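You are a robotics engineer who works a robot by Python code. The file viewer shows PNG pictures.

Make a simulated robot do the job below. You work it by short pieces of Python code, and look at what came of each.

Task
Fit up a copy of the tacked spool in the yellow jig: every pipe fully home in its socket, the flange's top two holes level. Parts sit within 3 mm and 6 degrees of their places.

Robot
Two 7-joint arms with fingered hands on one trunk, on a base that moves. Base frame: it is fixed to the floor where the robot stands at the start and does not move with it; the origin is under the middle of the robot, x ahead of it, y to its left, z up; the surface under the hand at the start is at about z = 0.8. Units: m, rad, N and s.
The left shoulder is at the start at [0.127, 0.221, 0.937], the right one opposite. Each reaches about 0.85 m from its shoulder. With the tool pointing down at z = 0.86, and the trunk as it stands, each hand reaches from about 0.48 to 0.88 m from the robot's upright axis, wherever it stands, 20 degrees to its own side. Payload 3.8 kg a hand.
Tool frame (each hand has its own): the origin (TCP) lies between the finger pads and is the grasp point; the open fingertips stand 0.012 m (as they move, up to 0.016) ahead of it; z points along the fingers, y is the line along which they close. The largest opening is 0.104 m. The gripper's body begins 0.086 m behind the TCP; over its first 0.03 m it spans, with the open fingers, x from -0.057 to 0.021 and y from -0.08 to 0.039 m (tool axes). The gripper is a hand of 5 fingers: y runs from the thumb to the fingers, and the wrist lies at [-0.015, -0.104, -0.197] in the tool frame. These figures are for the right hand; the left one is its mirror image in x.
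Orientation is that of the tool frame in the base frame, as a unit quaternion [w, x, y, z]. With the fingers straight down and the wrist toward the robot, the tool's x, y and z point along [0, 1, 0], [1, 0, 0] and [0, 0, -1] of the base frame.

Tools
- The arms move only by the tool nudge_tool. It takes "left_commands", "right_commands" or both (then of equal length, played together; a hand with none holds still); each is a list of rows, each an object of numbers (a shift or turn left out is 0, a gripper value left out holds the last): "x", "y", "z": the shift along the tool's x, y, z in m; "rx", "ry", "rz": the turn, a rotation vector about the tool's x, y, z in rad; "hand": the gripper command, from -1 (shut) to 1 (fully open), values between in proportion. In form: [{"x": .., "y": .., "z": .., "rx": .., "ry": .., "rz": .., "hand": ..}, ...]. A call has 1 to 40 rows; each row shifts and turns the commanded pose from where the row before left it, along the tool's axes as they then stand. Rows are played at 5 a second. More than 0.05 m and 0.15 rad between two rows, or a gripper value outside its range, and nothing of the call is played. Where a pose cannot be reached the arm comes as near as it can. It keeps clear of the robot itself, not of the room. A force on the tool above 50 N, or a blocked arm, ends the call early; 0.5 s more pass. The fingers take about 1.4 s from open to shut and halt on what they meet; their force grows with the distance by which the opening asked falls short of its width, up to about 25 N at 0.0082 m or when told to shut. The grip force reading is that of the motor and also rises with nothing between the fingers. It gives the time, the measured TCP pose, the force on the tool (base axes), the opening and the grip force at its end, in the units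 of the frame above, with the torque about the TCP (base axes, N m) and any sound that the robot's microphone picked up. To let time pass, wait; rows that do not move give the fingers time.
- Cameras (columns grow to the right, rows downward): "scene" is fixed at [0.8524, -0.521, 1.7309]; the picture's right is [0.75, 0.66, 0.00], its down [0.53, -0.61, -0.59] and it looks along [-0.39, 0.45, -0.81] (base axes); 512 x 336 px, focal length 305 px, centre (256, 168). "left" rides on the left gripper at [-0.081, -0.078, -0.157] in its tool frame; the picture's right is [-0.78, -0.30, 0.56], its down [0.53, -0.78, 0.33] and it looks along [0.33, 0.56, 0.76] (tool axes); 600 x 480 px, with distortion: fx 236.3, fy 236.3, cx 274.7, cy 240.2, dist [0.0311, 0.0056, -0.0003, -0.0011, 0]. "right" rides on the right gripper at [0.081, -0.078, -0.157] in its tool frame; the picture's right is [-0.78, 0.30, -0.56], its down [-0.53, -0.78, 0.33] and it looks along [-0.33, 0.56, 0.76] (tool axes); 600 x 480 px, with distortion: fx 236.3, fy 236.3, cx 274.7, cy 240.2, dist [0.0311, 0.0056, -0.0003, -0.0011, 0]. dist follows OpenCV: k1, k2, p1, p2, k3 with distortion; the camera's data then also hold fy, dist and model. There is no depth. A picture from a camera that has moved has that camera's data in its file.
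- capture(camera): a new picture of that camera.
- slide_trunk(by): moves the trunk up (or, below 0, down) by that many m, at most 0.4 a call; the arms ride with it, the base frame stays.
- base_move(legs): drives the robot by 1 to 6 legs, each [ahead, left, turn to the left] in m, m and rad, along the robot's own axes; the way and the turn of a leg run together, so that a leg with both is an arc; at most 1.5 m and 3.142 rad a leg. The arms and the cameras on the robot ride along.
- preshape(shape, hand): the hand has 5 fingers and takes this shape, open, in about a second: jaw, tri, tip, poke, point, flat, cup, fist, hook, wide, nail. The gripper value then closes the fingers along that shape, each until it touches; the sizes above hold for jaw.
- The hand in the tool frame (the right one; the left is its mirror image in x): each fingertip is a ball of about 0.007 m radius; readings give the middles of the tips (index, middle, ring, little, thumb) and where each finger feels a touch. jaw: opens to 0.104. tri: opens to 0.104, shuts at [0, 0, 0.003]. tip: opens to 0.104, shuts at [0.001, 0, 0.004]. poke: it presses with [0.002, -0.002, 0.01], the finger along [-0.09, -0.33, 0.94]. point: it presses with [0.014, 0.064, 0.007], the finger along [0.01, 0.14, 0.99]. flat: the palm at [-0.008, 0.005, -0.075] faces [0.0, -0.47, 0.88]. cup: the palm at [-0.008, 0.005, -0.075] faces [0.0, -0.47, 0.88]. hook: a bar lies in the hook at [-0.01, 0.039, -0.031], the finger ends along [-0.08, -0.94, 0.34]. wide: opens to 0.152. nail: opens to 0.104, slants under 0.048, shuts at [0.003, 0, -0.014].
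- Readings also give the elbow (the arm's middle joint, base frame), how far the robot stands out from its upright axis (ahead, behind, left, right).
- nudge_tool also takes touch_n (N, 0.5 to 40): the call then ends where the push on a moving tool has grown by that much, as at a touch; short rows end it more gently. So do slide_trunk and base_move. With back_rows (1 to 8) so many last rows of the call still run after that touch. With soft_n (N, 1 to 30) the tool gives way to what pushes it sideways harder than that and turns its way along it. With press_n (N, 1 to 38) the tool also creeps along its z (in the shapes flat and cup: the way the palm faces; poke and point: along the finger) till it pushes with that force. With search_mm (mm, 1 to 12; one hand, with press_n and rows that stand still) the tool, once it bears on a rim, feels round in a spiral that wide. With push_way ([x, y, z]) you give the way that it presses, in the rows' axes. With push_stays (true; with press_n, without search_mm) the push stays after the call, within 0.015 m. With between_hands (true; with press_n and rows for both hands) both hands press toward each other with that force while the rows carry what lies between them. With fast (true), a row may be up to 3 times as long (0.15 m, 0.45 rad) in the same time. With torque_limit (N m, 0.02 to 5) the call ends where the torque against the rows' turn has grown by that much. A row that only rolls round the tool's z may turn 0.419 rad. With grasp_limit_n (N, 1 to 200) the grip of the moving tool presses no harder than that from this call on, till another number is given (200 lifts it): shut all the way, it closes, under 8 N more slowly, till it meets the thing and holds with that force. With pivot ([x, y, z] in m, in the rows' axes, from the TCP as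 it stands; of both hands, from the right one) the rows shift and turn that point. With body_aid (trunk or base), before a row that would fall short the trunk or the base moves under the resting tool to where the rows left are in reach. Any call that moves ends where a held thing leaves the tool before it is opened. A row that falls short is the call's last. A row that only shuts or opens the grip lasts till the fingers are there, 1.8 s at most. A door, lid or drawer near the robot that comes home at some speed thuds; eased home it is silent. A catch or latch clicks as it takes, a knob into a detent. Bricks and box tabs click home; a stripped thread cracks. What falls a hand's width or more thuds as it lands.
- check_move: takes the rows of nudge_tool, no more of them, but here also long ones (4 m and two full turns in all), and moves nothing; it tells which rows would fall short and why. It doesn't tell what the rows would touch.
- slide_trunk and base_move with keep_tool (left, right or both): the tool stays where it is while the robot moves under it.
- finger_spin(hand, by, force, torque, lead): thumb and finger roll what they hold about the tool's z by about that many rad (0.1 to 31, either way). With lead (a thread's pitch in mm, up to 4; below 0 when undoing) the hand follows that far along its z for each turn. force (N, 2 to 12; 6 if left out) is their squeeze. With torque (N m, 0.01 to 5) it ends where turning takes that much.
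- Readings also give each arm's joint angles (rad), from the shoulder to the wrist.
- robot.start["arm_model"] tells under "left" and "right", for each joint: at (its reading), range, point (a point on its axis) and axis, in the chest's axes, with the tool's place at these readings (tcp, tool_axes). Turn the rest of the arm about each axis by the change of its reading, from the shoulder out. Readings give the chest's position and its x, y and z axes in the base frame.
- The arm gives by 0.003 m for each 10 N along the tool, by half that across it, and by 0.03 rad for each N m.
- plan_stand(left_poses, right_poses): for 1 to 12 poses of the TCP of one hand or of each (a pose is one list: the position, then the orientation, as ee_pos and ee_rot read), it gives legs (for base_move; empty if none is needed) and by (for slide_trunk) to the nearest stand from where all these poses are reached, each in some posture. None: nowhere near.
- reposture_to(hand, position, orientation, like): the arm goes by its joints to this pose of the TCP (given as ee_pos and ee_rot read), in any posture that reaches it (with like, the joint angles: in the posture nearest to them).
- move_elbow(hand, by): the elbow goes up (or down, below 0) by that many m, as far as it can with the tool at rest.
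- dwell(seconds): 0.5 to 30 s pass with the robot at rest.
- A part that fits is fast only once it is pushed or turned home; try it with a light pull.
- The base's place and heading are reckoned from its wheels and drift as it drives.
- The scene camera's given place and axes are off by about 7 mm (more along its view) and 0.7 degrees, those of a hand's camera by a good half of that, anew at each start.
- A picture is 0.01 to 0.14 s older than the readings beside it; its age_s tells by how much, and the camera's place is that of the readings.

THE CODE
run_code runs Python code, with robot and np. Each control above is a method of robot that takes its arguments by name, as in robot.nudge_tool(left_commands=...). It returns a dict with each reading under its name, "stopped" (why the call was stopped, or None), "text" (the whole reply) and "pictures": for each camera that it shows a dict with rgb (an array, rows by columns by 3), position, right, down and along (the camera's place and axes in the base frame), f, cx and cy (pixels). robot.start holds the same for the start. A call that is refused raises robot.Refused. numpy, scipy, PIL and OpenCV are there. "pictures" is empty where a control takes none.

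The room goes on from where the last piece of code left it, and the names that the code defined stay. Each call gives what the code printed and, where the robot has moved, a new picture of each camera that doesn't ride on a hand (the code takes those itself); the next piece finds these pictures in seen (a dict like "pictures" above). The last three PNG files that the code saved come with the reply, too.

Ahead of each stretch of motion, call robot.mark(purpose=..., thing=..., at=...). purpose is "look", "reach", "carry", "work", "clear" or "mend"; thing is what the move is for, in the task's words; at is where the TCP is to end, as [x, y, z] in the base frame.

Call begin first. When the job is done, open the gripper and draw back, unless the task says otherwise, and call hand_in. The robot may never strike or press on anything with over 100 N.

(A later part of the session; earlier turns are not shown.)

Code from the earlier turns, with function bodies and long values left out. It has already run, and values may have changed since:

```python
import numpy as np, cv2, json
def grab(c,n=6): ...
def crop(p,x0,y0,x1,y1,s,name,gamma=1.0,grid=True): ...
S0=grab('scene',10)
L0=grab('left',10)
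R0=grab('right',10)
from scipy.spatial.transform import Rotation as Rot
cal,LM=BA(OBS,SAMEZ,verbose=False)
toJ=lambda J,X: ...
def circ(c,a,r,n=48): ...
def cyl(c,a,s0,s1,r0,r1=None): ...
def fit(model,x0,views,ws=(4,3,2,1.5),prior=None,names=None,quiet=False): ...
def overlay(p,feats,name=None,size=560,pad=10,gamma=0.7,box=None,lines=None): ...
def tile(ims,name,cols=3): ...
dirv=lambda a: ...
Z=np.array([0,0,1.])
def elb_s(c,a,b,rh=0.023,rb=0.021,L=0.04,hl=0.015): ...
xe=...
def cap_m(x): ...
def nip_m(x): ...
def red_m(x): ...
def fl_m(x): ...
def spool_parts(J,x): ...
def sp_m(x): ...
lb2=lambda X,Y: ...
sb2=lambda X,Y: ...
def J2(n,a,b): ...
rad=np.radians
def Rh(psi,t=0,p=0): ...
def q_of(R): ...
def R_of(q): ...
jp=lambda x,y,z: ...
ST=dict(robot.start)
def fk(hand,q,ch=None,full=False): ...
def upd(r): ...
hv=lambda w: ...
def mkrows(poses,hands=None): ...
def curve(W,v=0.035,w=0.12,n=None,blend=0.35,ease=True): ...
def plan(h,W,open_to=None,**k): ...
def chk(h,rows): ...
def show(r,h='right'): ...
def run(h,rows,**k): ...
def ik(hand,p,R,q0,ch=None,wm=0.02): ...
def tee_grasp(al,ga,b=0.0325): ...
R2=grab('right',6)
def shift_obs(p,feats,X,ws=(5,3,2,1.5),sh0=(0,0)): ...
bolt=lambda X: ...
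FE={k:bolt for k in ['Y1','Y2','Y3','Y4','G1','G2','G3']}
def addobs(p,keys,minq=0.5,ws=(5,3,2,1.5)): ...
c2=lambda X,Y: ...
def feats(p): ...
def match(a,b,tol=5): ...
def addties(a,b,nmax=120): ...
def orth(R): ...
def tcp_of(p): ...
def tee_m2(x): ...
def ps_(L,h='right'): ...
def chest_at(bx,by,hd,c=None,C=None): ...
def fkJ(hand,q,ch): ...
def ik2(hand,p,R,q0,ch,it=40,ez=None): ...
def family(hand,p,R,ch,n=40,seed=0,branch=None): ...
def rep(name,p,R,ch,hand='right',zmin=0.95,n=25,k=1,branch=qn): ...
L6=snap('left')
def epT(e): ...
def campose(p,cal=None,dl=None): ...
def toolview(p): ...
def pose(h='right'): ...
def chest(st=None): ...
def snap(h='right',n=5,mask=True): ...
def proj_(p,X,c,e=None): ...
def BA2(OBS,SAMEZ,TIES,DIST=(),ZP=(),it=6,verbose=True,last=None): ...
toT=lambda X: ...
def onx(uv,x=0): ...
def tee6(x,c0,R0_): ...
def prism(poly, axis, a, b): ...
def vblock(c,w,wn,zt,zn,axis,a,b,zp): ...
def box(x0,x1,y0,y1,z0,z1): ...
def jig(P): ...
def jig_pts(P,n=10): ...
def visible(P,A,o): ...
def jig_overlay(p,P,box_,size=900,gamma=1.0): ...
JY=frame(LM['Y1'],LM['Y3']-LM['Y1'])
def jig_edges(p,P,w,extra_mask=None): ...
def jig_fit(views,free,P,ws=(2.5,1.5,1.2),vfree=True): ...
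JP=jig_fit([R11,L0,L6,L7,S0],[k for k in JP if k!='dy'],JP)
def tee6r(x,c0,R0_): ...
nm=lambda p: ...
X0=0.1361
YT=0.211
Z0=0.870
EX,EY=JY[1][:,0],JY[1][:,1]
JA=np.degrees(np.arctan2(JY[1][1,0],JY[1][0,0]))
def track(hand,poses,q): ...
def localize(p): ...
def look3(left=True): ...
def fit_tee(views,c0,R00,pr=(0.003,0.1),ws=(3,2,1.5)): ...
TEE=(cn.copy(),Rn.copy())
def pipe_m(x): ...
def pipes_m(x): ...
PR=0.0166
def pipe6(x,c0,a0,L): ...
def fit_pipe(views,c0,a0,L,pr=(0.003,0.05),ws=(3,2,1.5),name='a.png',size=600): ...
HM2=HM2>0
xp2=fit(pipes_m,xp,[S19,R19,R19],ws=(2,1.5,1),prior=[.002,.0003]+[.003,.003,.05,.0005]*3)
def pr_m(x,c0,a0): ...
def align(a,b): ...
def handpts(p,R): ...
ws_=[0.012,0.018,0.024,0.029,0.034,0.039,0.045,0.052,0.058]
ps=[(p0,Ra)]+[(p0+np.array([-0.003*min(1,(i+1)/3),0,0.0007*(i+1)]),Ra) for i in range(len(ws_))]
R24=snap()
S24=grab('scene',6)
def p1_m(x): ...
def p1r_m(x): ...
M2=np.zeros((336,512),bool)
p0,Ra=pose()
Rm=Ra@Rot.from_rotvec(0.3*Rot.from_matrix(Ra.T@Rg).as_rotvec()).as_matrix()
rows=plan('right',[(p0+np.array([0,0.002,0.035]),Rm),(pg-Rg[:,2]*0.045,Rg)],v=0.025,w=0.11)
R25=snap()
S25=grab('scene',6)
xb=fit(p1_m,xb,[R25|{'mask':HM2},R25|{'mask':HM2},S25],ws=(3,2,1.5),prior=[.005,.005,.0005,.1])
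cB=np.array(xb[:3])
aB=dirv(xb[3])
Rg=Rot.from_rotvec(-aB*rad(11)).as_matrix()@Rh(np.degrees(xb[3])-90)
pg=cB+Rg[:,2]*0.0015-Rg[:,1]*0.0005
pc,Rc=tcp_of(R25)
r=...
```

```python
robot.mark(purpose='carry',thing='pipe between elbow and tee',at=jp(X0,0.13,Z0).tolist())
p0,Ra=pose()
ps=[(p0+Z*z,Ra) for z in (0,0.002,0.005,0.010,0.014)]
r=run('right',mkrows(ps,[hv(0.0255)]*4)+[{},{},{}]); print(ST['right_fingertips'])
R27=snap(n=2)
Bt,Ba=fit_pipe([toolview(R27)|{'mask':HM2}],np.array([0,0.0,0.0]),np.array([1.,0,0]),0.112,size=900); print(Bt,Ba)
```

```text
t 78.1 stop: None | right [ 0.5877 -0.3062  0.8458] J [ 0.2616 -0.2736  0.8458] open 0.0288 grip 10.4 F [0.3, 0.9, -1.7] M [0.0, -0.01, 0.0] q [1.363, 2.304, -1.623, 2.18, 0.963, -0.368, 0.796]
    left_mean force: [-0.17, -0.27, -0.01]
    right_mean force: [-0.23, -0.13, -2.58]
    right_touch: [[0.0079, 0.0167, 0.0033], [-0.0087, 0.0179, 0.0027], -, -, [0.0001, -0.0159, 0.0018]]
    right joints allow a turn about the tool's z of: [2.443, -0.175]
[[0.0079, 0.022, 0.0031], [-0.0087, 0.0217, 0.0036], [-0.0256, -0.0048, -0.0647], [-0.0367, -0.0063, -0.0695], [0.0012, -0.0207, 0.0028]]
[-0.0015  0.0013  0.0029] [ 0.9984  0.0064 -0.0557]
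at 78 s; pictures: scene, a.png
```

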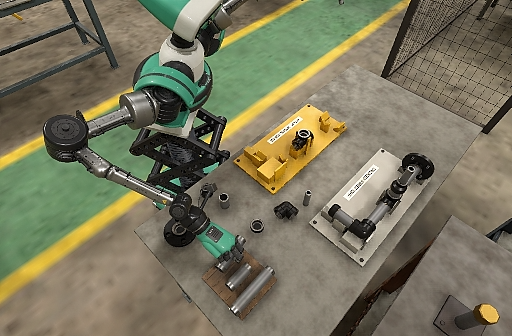

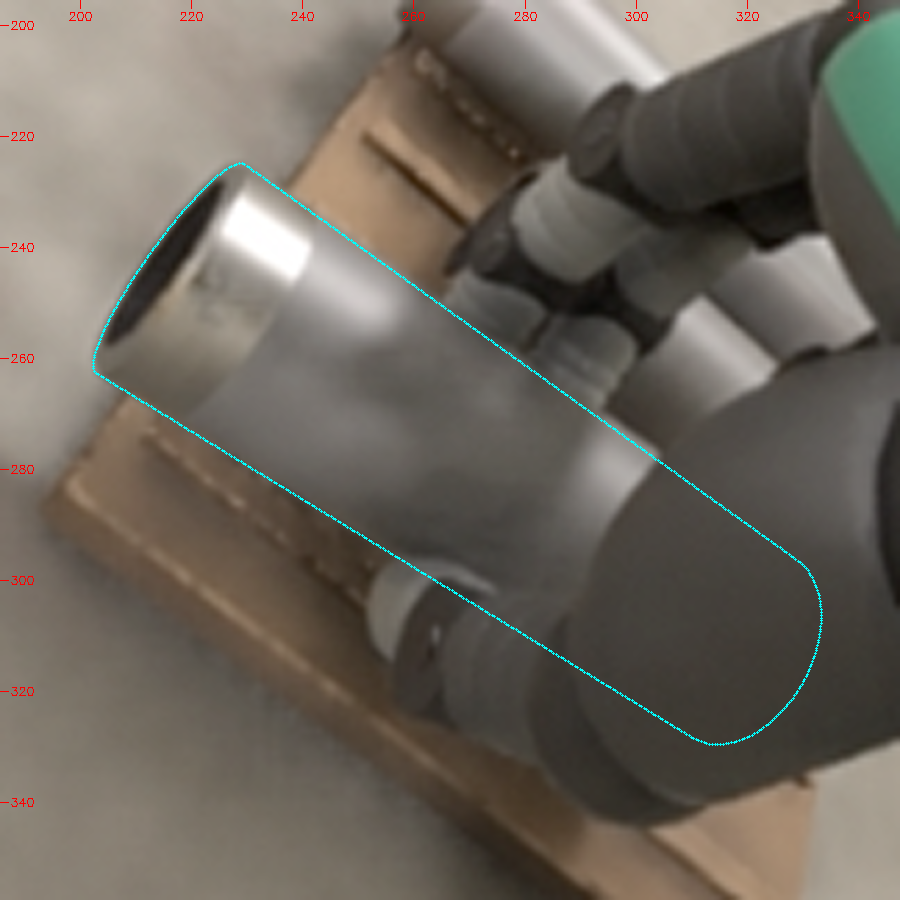

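```python
Bt=np.array([-0.001,0.001,0.001]); LB=0.112
Rp=Rot.from_rotvec(-EY*rad(5)).as_matrix()@Rh(JA)
yB=YT-0.0385-0.004-LB/2
pp=jp(X0,yB,Z0+0.022)-Rp@Bt
p0,Ra=pose()
rows=plan('right',[(p0+np.array([-0.005,0.02,0.085]),Ra),(pp+np.array([0.012,-0.04,0.05]),Rp),(pp,Rp)],v=0.03,w=0.1,blend=0.5)
c_=chk('right',rows+mkrows([(pp,Rp),(pp-Z*0.022,Rp),(pp-Z*0.022+EY*0.017,Rp)]))
if 'every row' in c_['text']:
    r=run('right',rows+[{},{}]); print(ST['right_fingertips'],ST['right_elbow'])
    R28,L28,S28=look3(); pc,Rc=tcp_of(R28)
    cn_,an_=fit_pipe([R28|{'mask':HM2},nm(L28),S28],pc+Rc@Bt,Rc[:,0],LB,size=500); print(toJ(JY,cn_),an_@JY[1],(cn_-pc)@Rc,an_@Rc)
    crop(R28,100,130,400,400,4,'b.png',0.8)
```

```text
CHECK 21 right hand would fall short: row 9, 10, 11, 12, 13, 14, 15, 16, 17, 18 (row 9: joint 4 at its end (1 is at the shoulder); short by 0.03 m and 0.017 rad; another posture of the arm reaches the last pose; with body_aid the robot looks for a place from which the rows are in reach)
right fingertips at the last pose, as now bent (base frame): [[0.51, 0.109, 0.869], [0.509, 0.092, 0.869], [0.475, 0.078, 0.936], [0.473, 0.066, 0.941], [0.467, 0.105, 0.867]]
at 78 s; pictures: scene
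```

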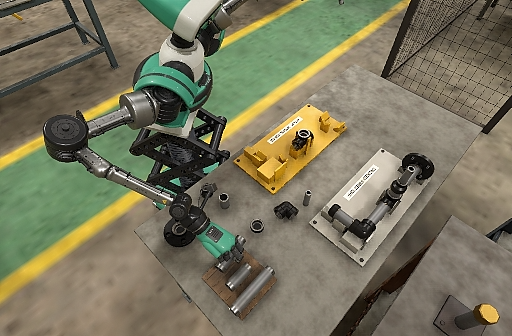

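```python
Rp=Rot.from_rotvec(-EY*rad(0)).as_matrix()@Rh(JA)
pp=jp(X0,yB,Z0+0.022)-Rp@Bt
rows=plan('right',[(p0+np.array([0.02,0.02,0.075]),Ra),(np.array([0.62,-0.1,0.94]),Rh(2)),(pp+np.array([0.02,-0.01,0.04]),Rp),(pp,Rp)],v=0.03,w=0.1,blend=0.5)
c_=chk('right',rows+mkrows([(pp,Rp),(pp-Z*0.022,Rp),(pp-Z*0.022+EY*0.017,Rp)]))
if 'every row' in c_['text']:
    r=run('right',rows+[{},{}]); print(ST['right_fingertips'],ST['right_elbow'])
    R28,L28,S28=look3(); pc,Rc=tcp_of(R28)
    cn_,an_=fit_pipe([R28|{'mask':HM2},nm(L28),S28],pc+Rc@Bt,Rc[:,0],LB,size=500); print(toJ(JY,cn_),an_@JY[1],(cn_-pc)@Rc,an_@Rc)
    crop(R28,100,130,400,400,4,'b.png',0.8)
```

```text
CHECK 22 every row is in reach
right fingertips at the last pose, as now bent (base frame): [[0.51, 0.109, 0.867], [0.509, 0.092, 0.867], [0.481, 0.078, 0.936], [0.479, 0.066, 0.941], [0.467, 0.105, 0.869]]
t 83.0 stop: None | right [0.4858 0.0897 0.8957] J [0.1334 0.1146 0.8957] open 0.0272 grip 7.8 F [-0.5, 0.5, -2.7] M [0.01, 0.03, 0.02] q [1.384, 0.929, -1.182, 2.297, 0.799, -1.953, 1.742]
    left_mean force: [0.02, -0.3, 0.03]
    right_mean force: [-0.2, 0.07, -3.05]
    right_touch: [[0.0073, 0.017, 0.0038], [-0.0084, 0.0166, 0.0028], -, -, [0.0013, -0.0157, 0.0023]]
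    right joints allow a turn about the tool's z of: [1.222, -4.538]
[[0.0079, 0.022, 0.0031], [-0.0088, 0.0219, 0.0042], [-0.0256, -0.0048, -0.0647], [-0.0367, -0.0063, -0.0695], [0.0012, -0.0207, 0.0028]] [0.4451, -0.2385, 1.0302]
[(396, array([-0.0007, -0.001 ,  0.0012, -0.0086,  0.0008, -0.003 ]))] med 0.31144160930767495
[(316, array([ 0.0001,  0.0005, -0.0001, -0.002 ,  0.0004,  0.0023]))] med 0.11235818120761389
[0.1349 0.1137 0.8934] [0.0129 0.9998 0.0118] [-0.0011  0.0008  0.0004] [ 0.9997  0.0149 -0.0186]
at 83 s; pictures: scene, a.png, b.png
```

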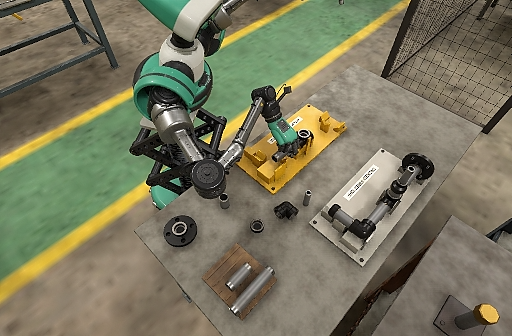

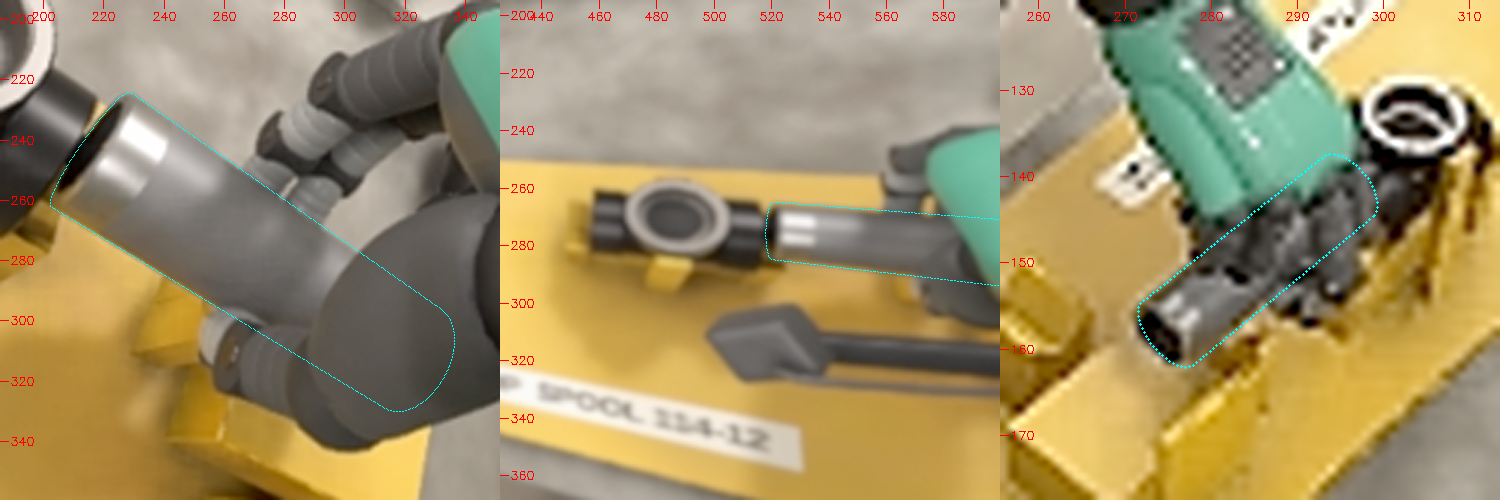

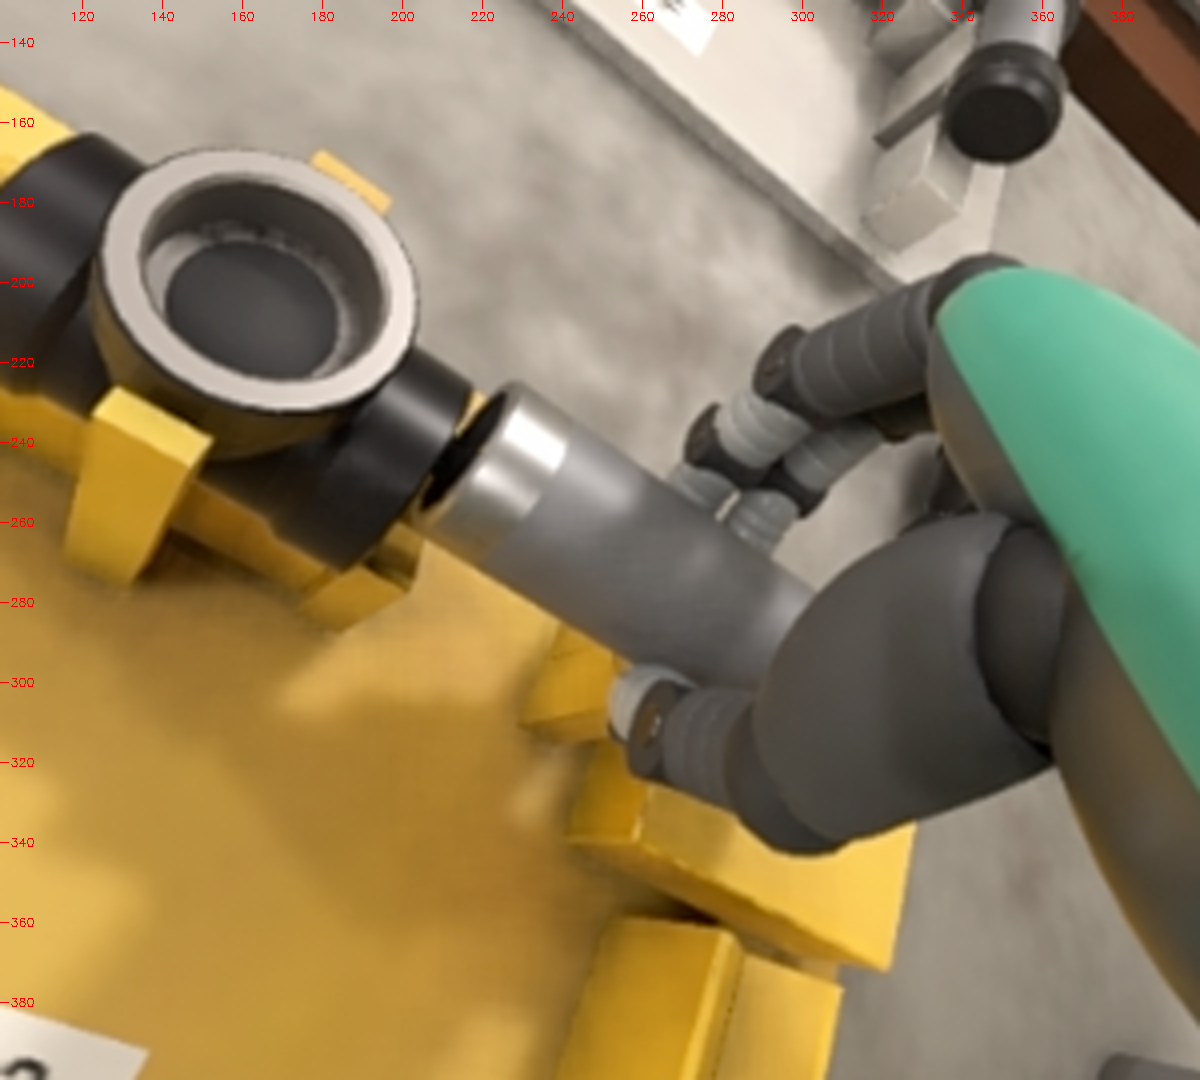

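```python
def jig_edges_m(p,P,w): return jig_edges(p,P,w)
R28['dl']=np.zeros(6)
b0=jig_overlay(R28,JP,(60,150,360,450),750)
localize(R28); b1=jig_overlay(R28,JP,(60,150,360,450),750)
tile([b0,b1],'b.png')
print(shift_obs(R28,FE['G1'](LM['G1']),LM['G1']))
cn,Rn=fit_tee([R28,L28,S28],*TEE)
```

```text
[(396, array([-0.0007, -0.001 ,  0.0012, -0.0086,  0.0008, -0.003 ]))] med 0.31144160930767495
None
tee [0.1366 0.2099 0.8715] run yaw/pitch [ 1.1856 -1.6274] branch lean x -0.8565845907742945
at 83 s; pictures: b.png, a.png
```

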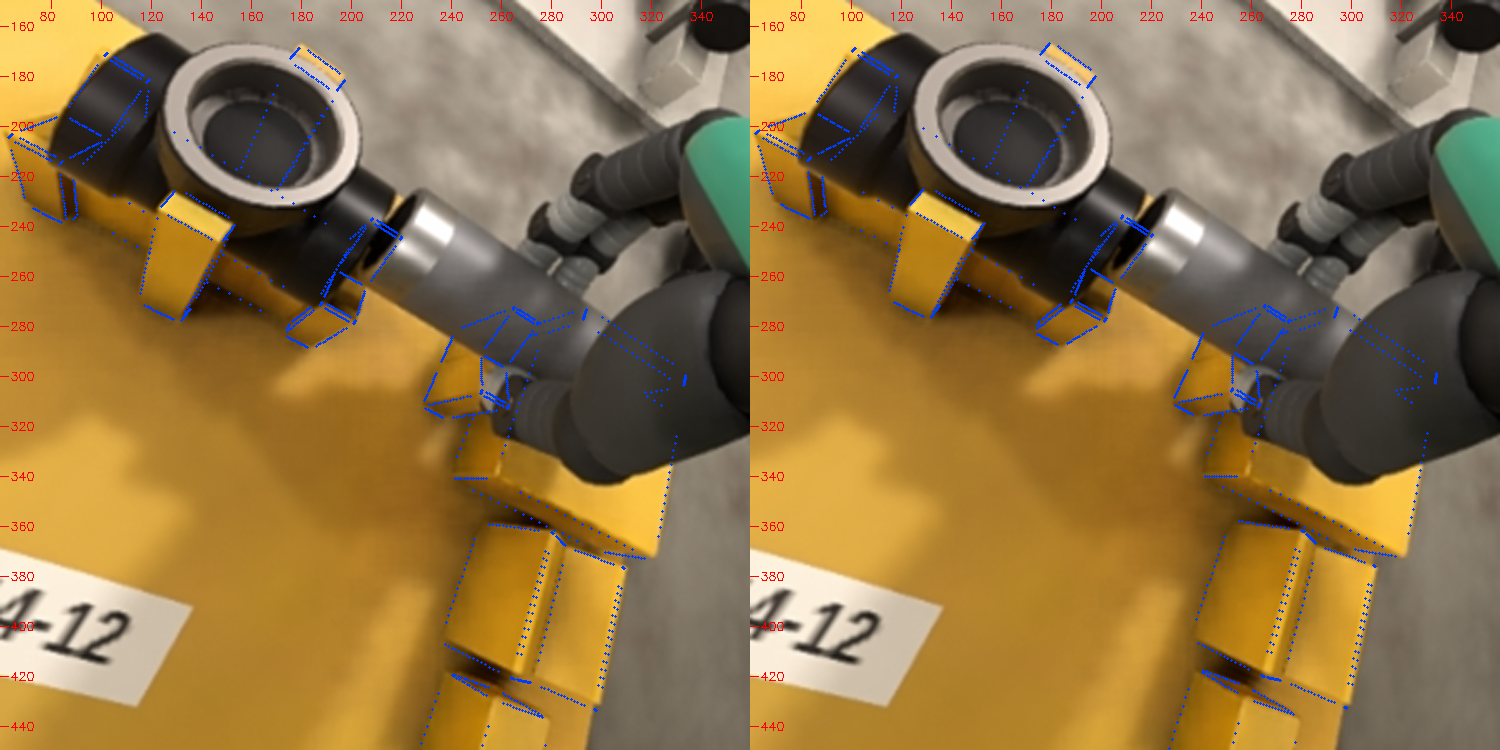

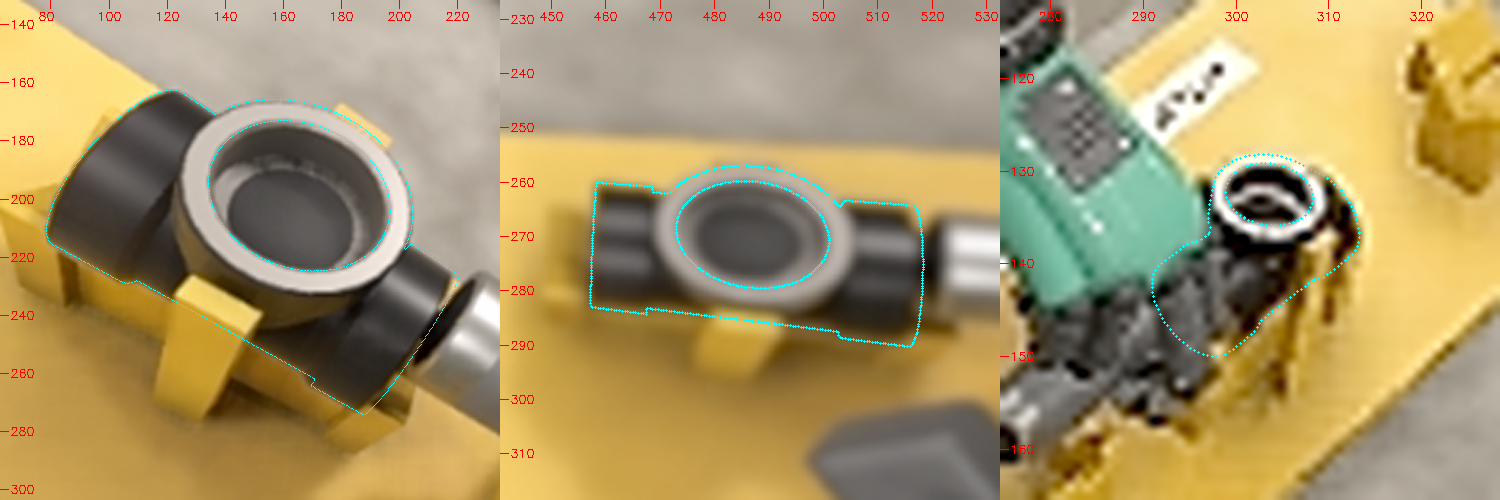

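```python
TEE=(cn,Rn); pc,Rc=tcp_of(R28)
cn_,an_=fit_pipe([R28|{'mask':HM2},nm(L28),S28],pc+Rc@Bt,Rc[:,0],LB,size=500)
Bt=(cn_-pc)@Rc; Ba=an_@Rc
Rp=Rot.from_rotvec(-EY*rad(4)).as_matrix()@align(an_,EY)@Rc
pp=jp(X0,0.1132,Z0)-Rp@Bt
ps=curve([(pc,Rc),(pp+Z*0.007,Rp)],n=2)+[(pp+Z*z,Rp) for z in (0.004,0.002,0.001,0,-0.001,-0.002)]
r=run('right',mkrows(ps),touch_n=2); r=upd(robot.dwell(seconds=0.5)); show(r)
R29,L29,S29=look3(); pc,Rc=tcp_of(R29)
cn_,an_=fit_pipe([R29|{'mask':HM2},nm(L29),S29],pc+Rc@Bt,Rc@Ba,LB,size=500); print(toJ(JY,cn_),an_@JY[1],(cn_-pc)@Rc,an_@Rc)
crop(R29,130,170,330,350,6,'b.png',0.8)
```

```text
t 85.2 stop: stopped in row 8 (right hand): the force on the tool changed by as much as was asked; the commanded pose now lies on the row's line, as far along as the tool got | right [0.4876 0.0878 0.8729] J [0.1352 0.1127 0.8729] open 0.0276 grip 6.6 F [-0.4, 0.5, -2.5] M [-0.03, 0.01, -0.01] q [1.37, 0.934, -1.274, 2.316, 0.679, -1.927, 1.772]
    right_touch: [[0.0097, 0.0176, 0.0035], [-0.0082, 0.0171, 0.0034], -, -, [0.0009, -0.0158, 0.0027]]
    right joints allow a turn about the tool's z of: [1.047, -4.712]
    stopped in row 8 (right hand): the force on the tool changed by as much as was asked; the commanded pose now lies on the row's line, as far along as the tool got
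t 85.8 stop: None | right [0.4885 0.0884 0.8718] J [0.136  0.1134 0.8718] open 0.0276 grip 6.6 F [0.5, 0.1, -1.9] M [0.0, -0.01, 0.0] q [1.37, 0.93, -1.274, 2.314, 0.675, -1.929, 1.773]
    left_mean force: [0.09, 0.27, -0.23]
    right_mean force: [0.59, 0.02, -2.32]
    right_touch: [[0.0093, 0.0171, 0.0034], [-0.0083, 0.017, 0.0039], -, -, [0.001, -0.0151, 0.0021]]
[(328, array([-0.0009, -0.0019,  0.0005, -0.009 ,  0.0002, -0.0056]))] med 0.2660371579641516
[(313, array([ 0.    ,  0.0004, -0.0003, -0.0022,  0.0006,  0.0011]))] med 0.10230065484229928
[0.1375 0.1113 0.8695] [-0.0182  0.9998  0.0106] [-0.0034  0.0012  0.0019] [ 0.9996 -0.0061 -0.0261]
at 86 s; pictures: scene, a.png, b.png
```

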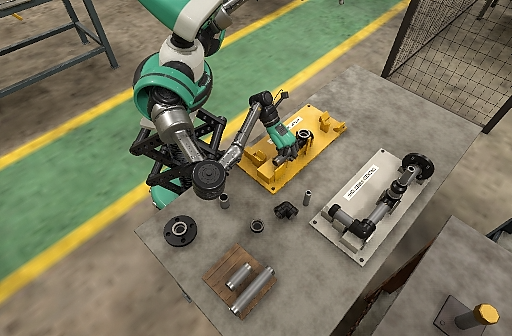

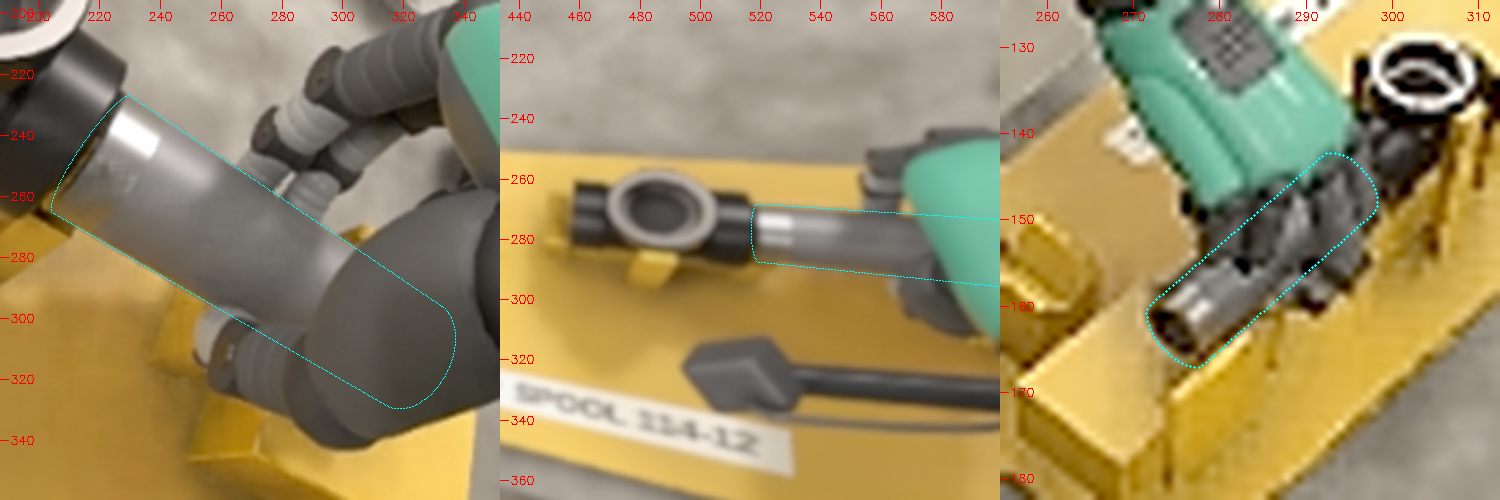

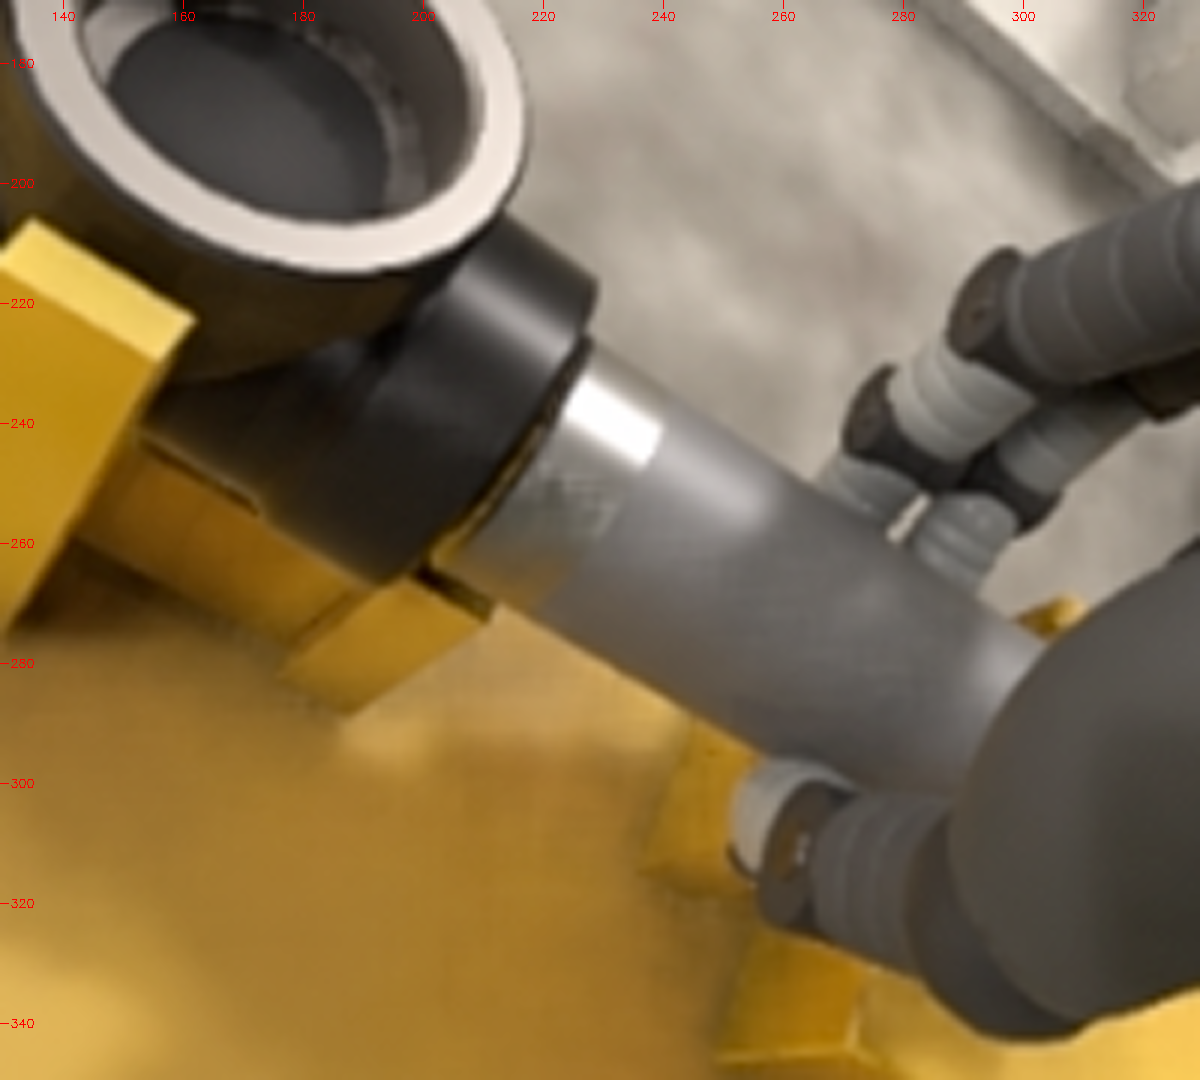

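```python
p0,Ra=pose()
robot.mark(purpose='work',thing='pipe into the tee socket',at=(p0+EY*0.017).tolist())
ps=[(p0,Ra)]+[(p0-Z*0.0005+EY*y,Ra) for y in np.arange(0.002,0.0205,0.002)]
r=run('right',mkrows(ps,[hv(0.0245)]*len(ps)),touch_n=4.5); r=upd(robot.dwell(seconds=0.5)); show(r)
R30,L30,S30=look3(); print((pose()[0]-p0)@JY[1])
tile([crop(R30,130,170,330,350,4,None,0.8),crop(L30,440,230,600,330,4.5,None,0.8)],'b.png')
```

```text
t 88.2 stop: None | right [0.4897 0.107  0.8721] J [0.136  0.1321 0.8721] open 0.0281 grip 11.6 F [0.8, -4.4, -1.3] M [-0.06, 0.02, -0.03] q [1.379, 0.857, -1.281, 2.255, 0.665, -1.948, 1.773]
    right_touch: [[0.0083, 0.0174, 0.0034], [-0.0093, 0.0179, 0.0028], -, -, [0.0001, -0.0152, 0.0018]]
    right joints allow a turn about the tool's z of: [1.047, -4.712]
t 88.7 stop: None | right [0.4896 0.1071 0.8721] J [0.1359 0.1321 0.8721] open 0.0281 grip 10.9 F [0.3, -5.4, -1.7] M [-0.02, 0.01, -0.03] q [1.379, 0.857, -1.281, 2.255, 0.663, -1.948, 1.773]
    left_mean force: [-0.01, -0.14, 0.02]
    right_mean force: [0.45, -3.89, -1.55]
    right_touch: [[0.0084, 0.0174, 0.0033], [-0.0093, 0.0172, 0.0023], -, -, [-0.0003, -0.016, 0.0022]]
[(306, array([-0.0014, -0.0027,  0.0015, -0.0122,  0.0016, -0.0005]))] med 0.3472737269582157
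[(307, array([ 0.0001,  0.0004, -0.0001, -0.0025,  0.0005,  0.0019]))] med 0.12416927080840089
[-0.0001  0.0187  0.0003]
at 89 s; pictures: scene, b.png
```

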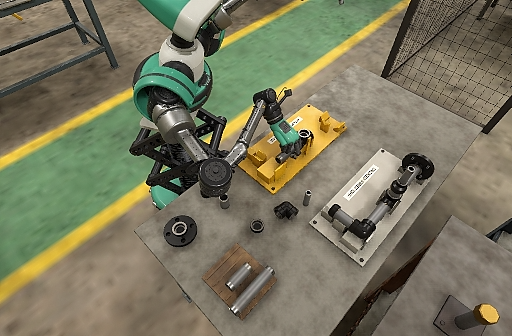

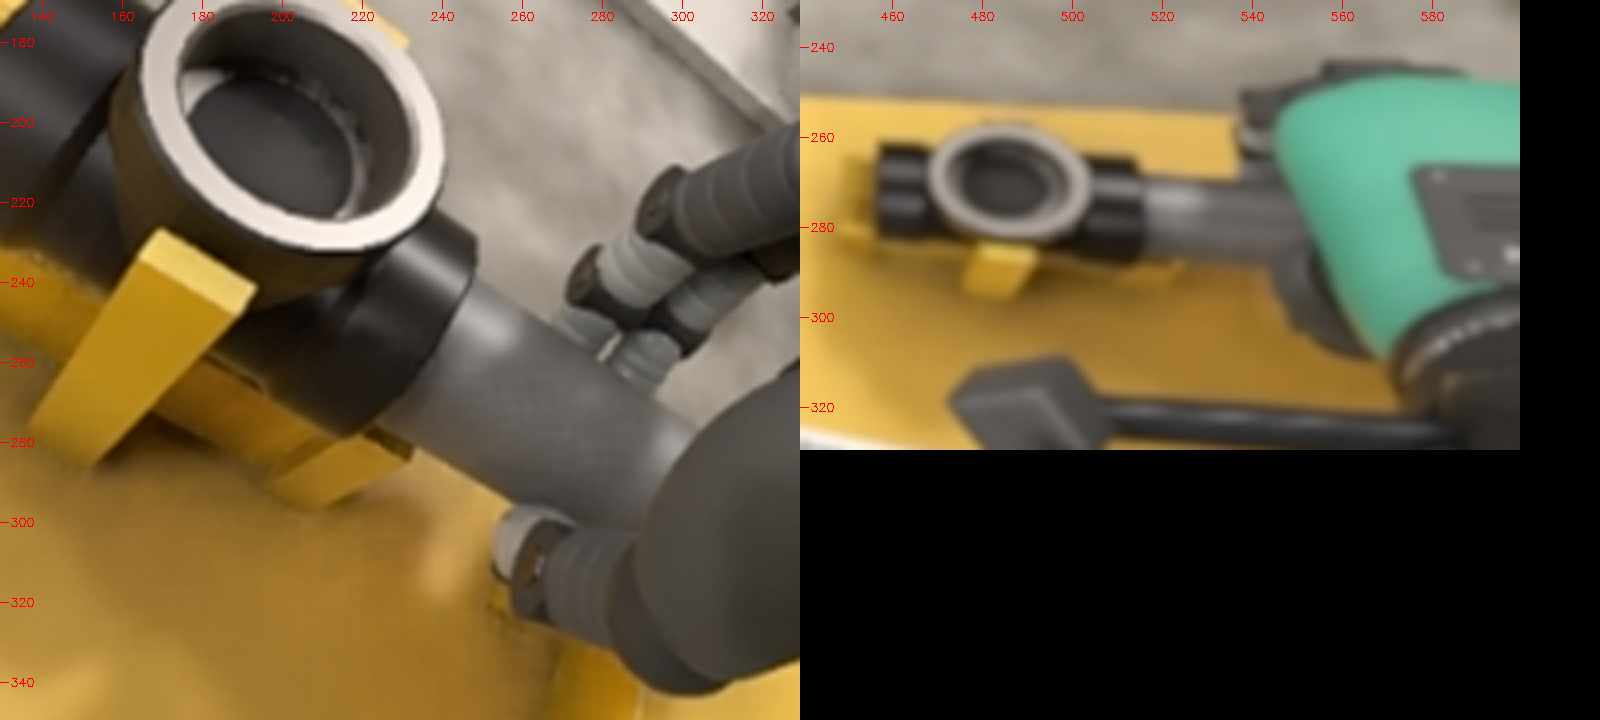

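```python
p0,Ra=pose()
r=run('right',mkrows([(p0,Ra),(p0+EY*0.0012,Ra),(p0+EY*0.0025,Ra)])+[{},{},{}]); print(ST['right_fingertips'])
R31=snap()
tile([crop(R30,190,200,330,340,5,None,0.8),crop(R31,190,200,330,340,5,None,0.8)],'b.png')
```

```text
t 89.8 stop: None | right [0.4896 0.1073 0.8724] J [0.1359 0.1323 0.8724] open 0.0281 grip 11.3 F [0.5, -7.0, -1.6] M [0.01, 0.04, -0.03] q [1.379, 0.85, -1.283, 2.25, 0.663, -1.951, 1.773]
    left_mean force: [0.21, 0.2, 0.1]
    right_mean force: [-0.16, -6.24, -1.28]
    right_touch: [[0.0085, 0.0173, 0.0033], [-0.009, 0.017, 0.0032], -, -, [-0.0011, -0.0154, 0.0025]]
    right joints allow a turn about the tool's z of: [1.047, -4.712]
[[0.0071, 0.0219, 0.004], [-0.0093, 0.0217, 0.0045], [-0.0256, -0.0048, -0.0647], [-0.0367, -0.0063, -0.0695], [-0.0008, -0.0209, 0.0032]]
at 90 s; pictures: scene, b.png
```

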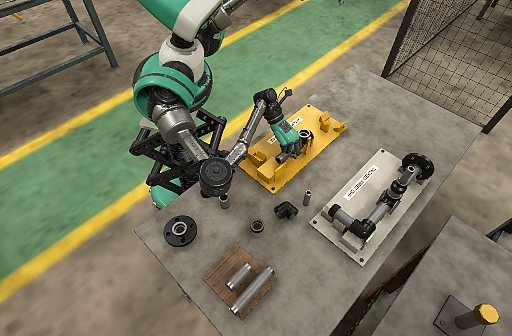

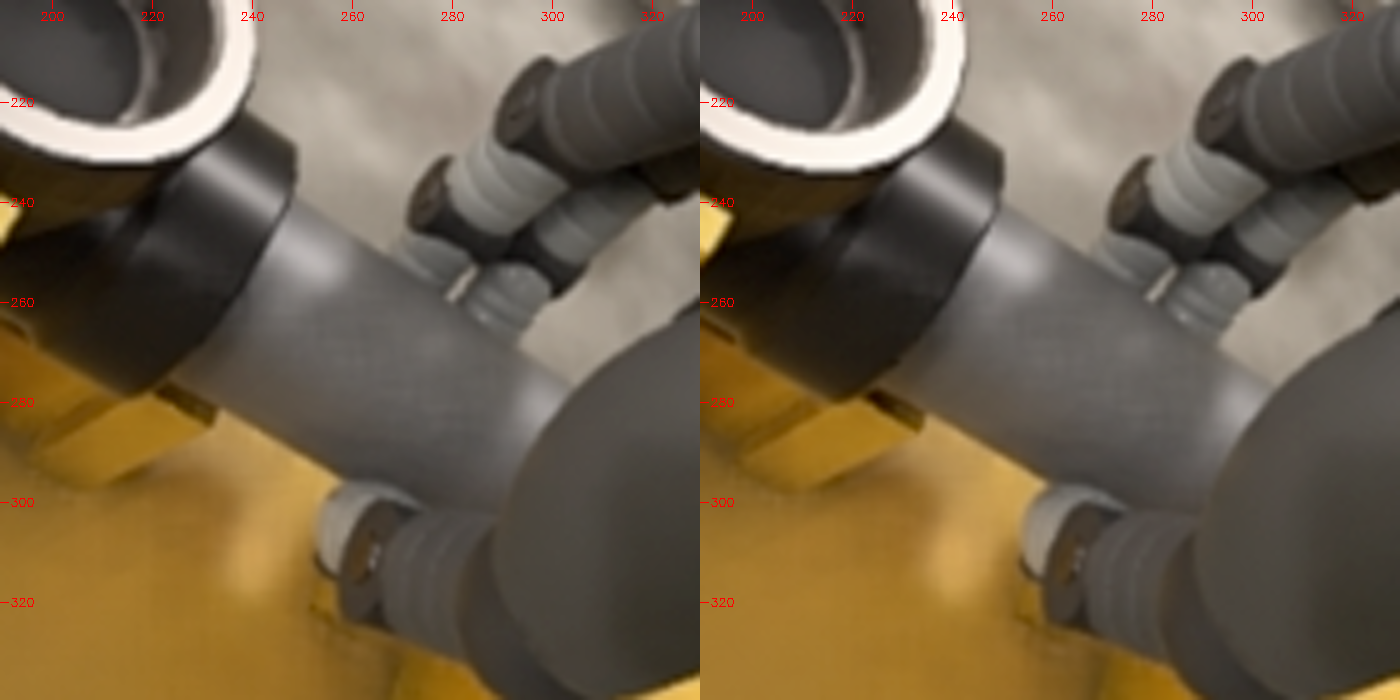

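```python
p0,Ra=pose()
r=run('right',mkrows([(p0,Ra),(p0+EY*0.002,Ra),(p0+EY*0.004,Ra)])+[{},{},{}]); print(ST['right_fingertips'])
R32=snap()
tile([crop(R31,190,200,330,340,5,None,0.8),crop(R32,190,200,330,340,5,None,0.8)],'b.png')
```

```text
t 90.9 stop: None | right [0.4904 0.1109 0.871 ] J [0.1364 0.136  0.871 ] open 0.0281 grip 10.8 F [0.2, -7.4, -1.8] M [-0.05, -0.01, 0.0] q [1.381, 0.838, -1.285, 2.239, 0.66, -1.953, 1.772]
    left_mean force: [-0.11, -0.35, -0.19]
    right_mean force: [-0.18, -7.49, -2.2]
    right_touch: [[0.0077, 0.0174, 0.0028], [-0.0085, 0.0174, 0.0032], -, -, [-0.0011, -0.0144, 0.0023]]
    right joints allow a turn about the tool's z of: [1.047, -4.712]
[[0.0071, 0.0219, 0.004], [-0.0089, 0.0225, 0.0026], [-0.0256, -0.0048, -0.0647], [-0.0367, -0.0063, -0.0695], [-0.0008, -0.0209, 0.0032]]
at 91 s; pictures: scene, b.png
```

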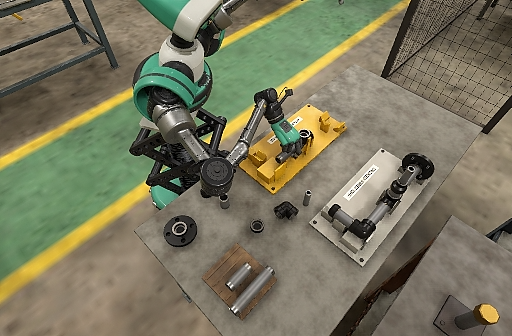

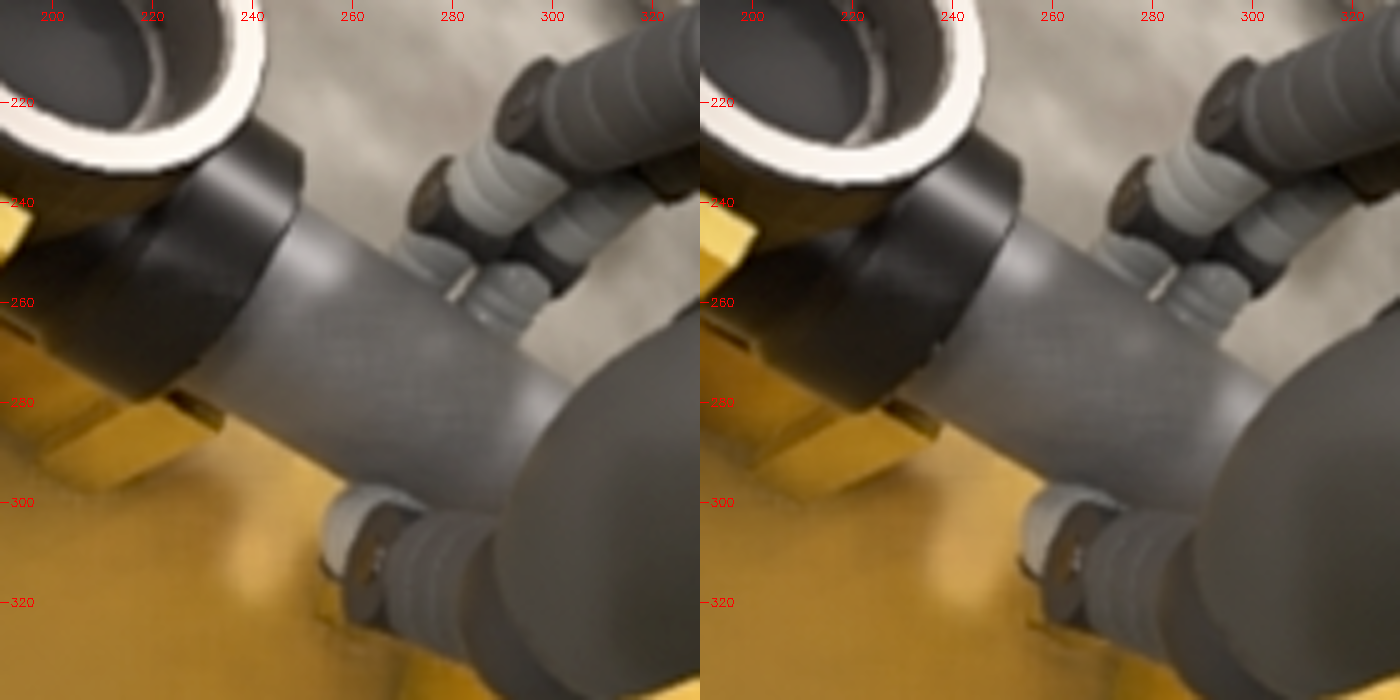

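```python
def elb_m(x): return [(elb_s([x[0],x[1],x[2]],dirv(x[3]),dirv(x[3]-np.pi/2),0.0225,0.0205,0.0385,0.0149),1)]
xe=fit(elb_m,np.r_[LM['elb'],xe[3]],[S0,L0,R0,R2,L6],ws=(2,1.5),prior=[.01,.01,.01,.2])
def elb_grasp(xe,bias=0):
    c=np.array(xe[:3]); b=xe[3]-np.pi/4; F=c+dirv(b)*0.047; psi=b+rad(bias)
    return F-dirv(psi)*0.036+Z*0.0015, Rh(np.degrees(psi))
pg,Rg=elb_grasp(xe,-4); print(pg,np.degrees(xe[3])-45)
p0,Ra=pose()
ps=[(p0,Ra),(p0-EY*0.0025,Ra),(p0-EY*0.003,Ra)]
rows0=mkrows(ps,[hv(0.034),hv(0.046)])
ps2=curve([ps[-1],(p0+Z*0.06+EX*0.005,Ra),(np.array([0.575,0.0,0.945]),Rh(-35)),(pg+Z*0.055,Rg)],v=0.033,w=0.12,blend=0.5)
rows=rows0+mkrows(ps2,[hv(0.05)]*2+[hv(0.074)]*(len(ps2)-3))
c_=chk('right',rows+mkrows([ps2[-1],(pg,Rg)]))
if 'every row' in c_['text']:
    robot.mark(purpose='clear',thing='pipe between elbow and tee',at=(p0+Z*0.06).tolist())
    robot.mark(purpose='reach',thing='elbow',at=pg.tolist())
    r=run('right',rows); print(ST['right_fingertips'],ST['right_elbow'])
    R33=snap(); S33=grab('scene',6); L33=localize(snap('left'))
    crop(R33,0,60,450,480,2.6,'b.png',0.8)
    cn_,an_=fit_pipe([nm(L33),S33],jp(X0,0.129,Z0),EY,LB,size=600); print(toJ(JY,cn_),an_@JY[1])
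```

```text
[ 0.6104 -0.0615  0.8214 -0.1626] med res 0.21 694
[ 0.6189 -0.069   0.8229] -54.31381277863922
CHECK 15 every row is in reach
right fingertips at the last pose, as now bent (base frame): [[0.634, -0.084, 0.818], [0.62, -0.093, 0.819], [0.593, -0.078, 0.887], [0.582, -0.083, 0.892], [0.605, -0.052, 0.819]]
t 94.8 stop: None | right [ 0.6177 -0.0669  0.8776] J [ 0.2755 -0.0328  0.8776] open 0.0746 grip 0.1 F [0.3, -0.4, -0.1] M [0.0, 0.02, 0.01] q [1.709, 1.168, -1.562, 1.897, 1.033, -1.955, 2.22]
    right joints allow a turn about the tool's z of: [0.873, -4.887]
[[0.0089, 0.0435, 0.0041], [-0.0092, 0.0453, 0.0041], [-0.0251, -0.0073, -0.0561], [-0.0365, -0.0089, -0.063], [-0.0002, -0.0449, 0.0033]] [0.4301, -0.2988, 1.0865]
[(352, array([ 0.    ,  0.0004, -0.0002, -0.0024,  0.0005,  0.0015]))] med 0.11679528489628183
[0.1376 0.1285 0.8679] [ 0.0235  0.994  -0.1065]
at 95 s; pictures: scene, b.png, a.png
```

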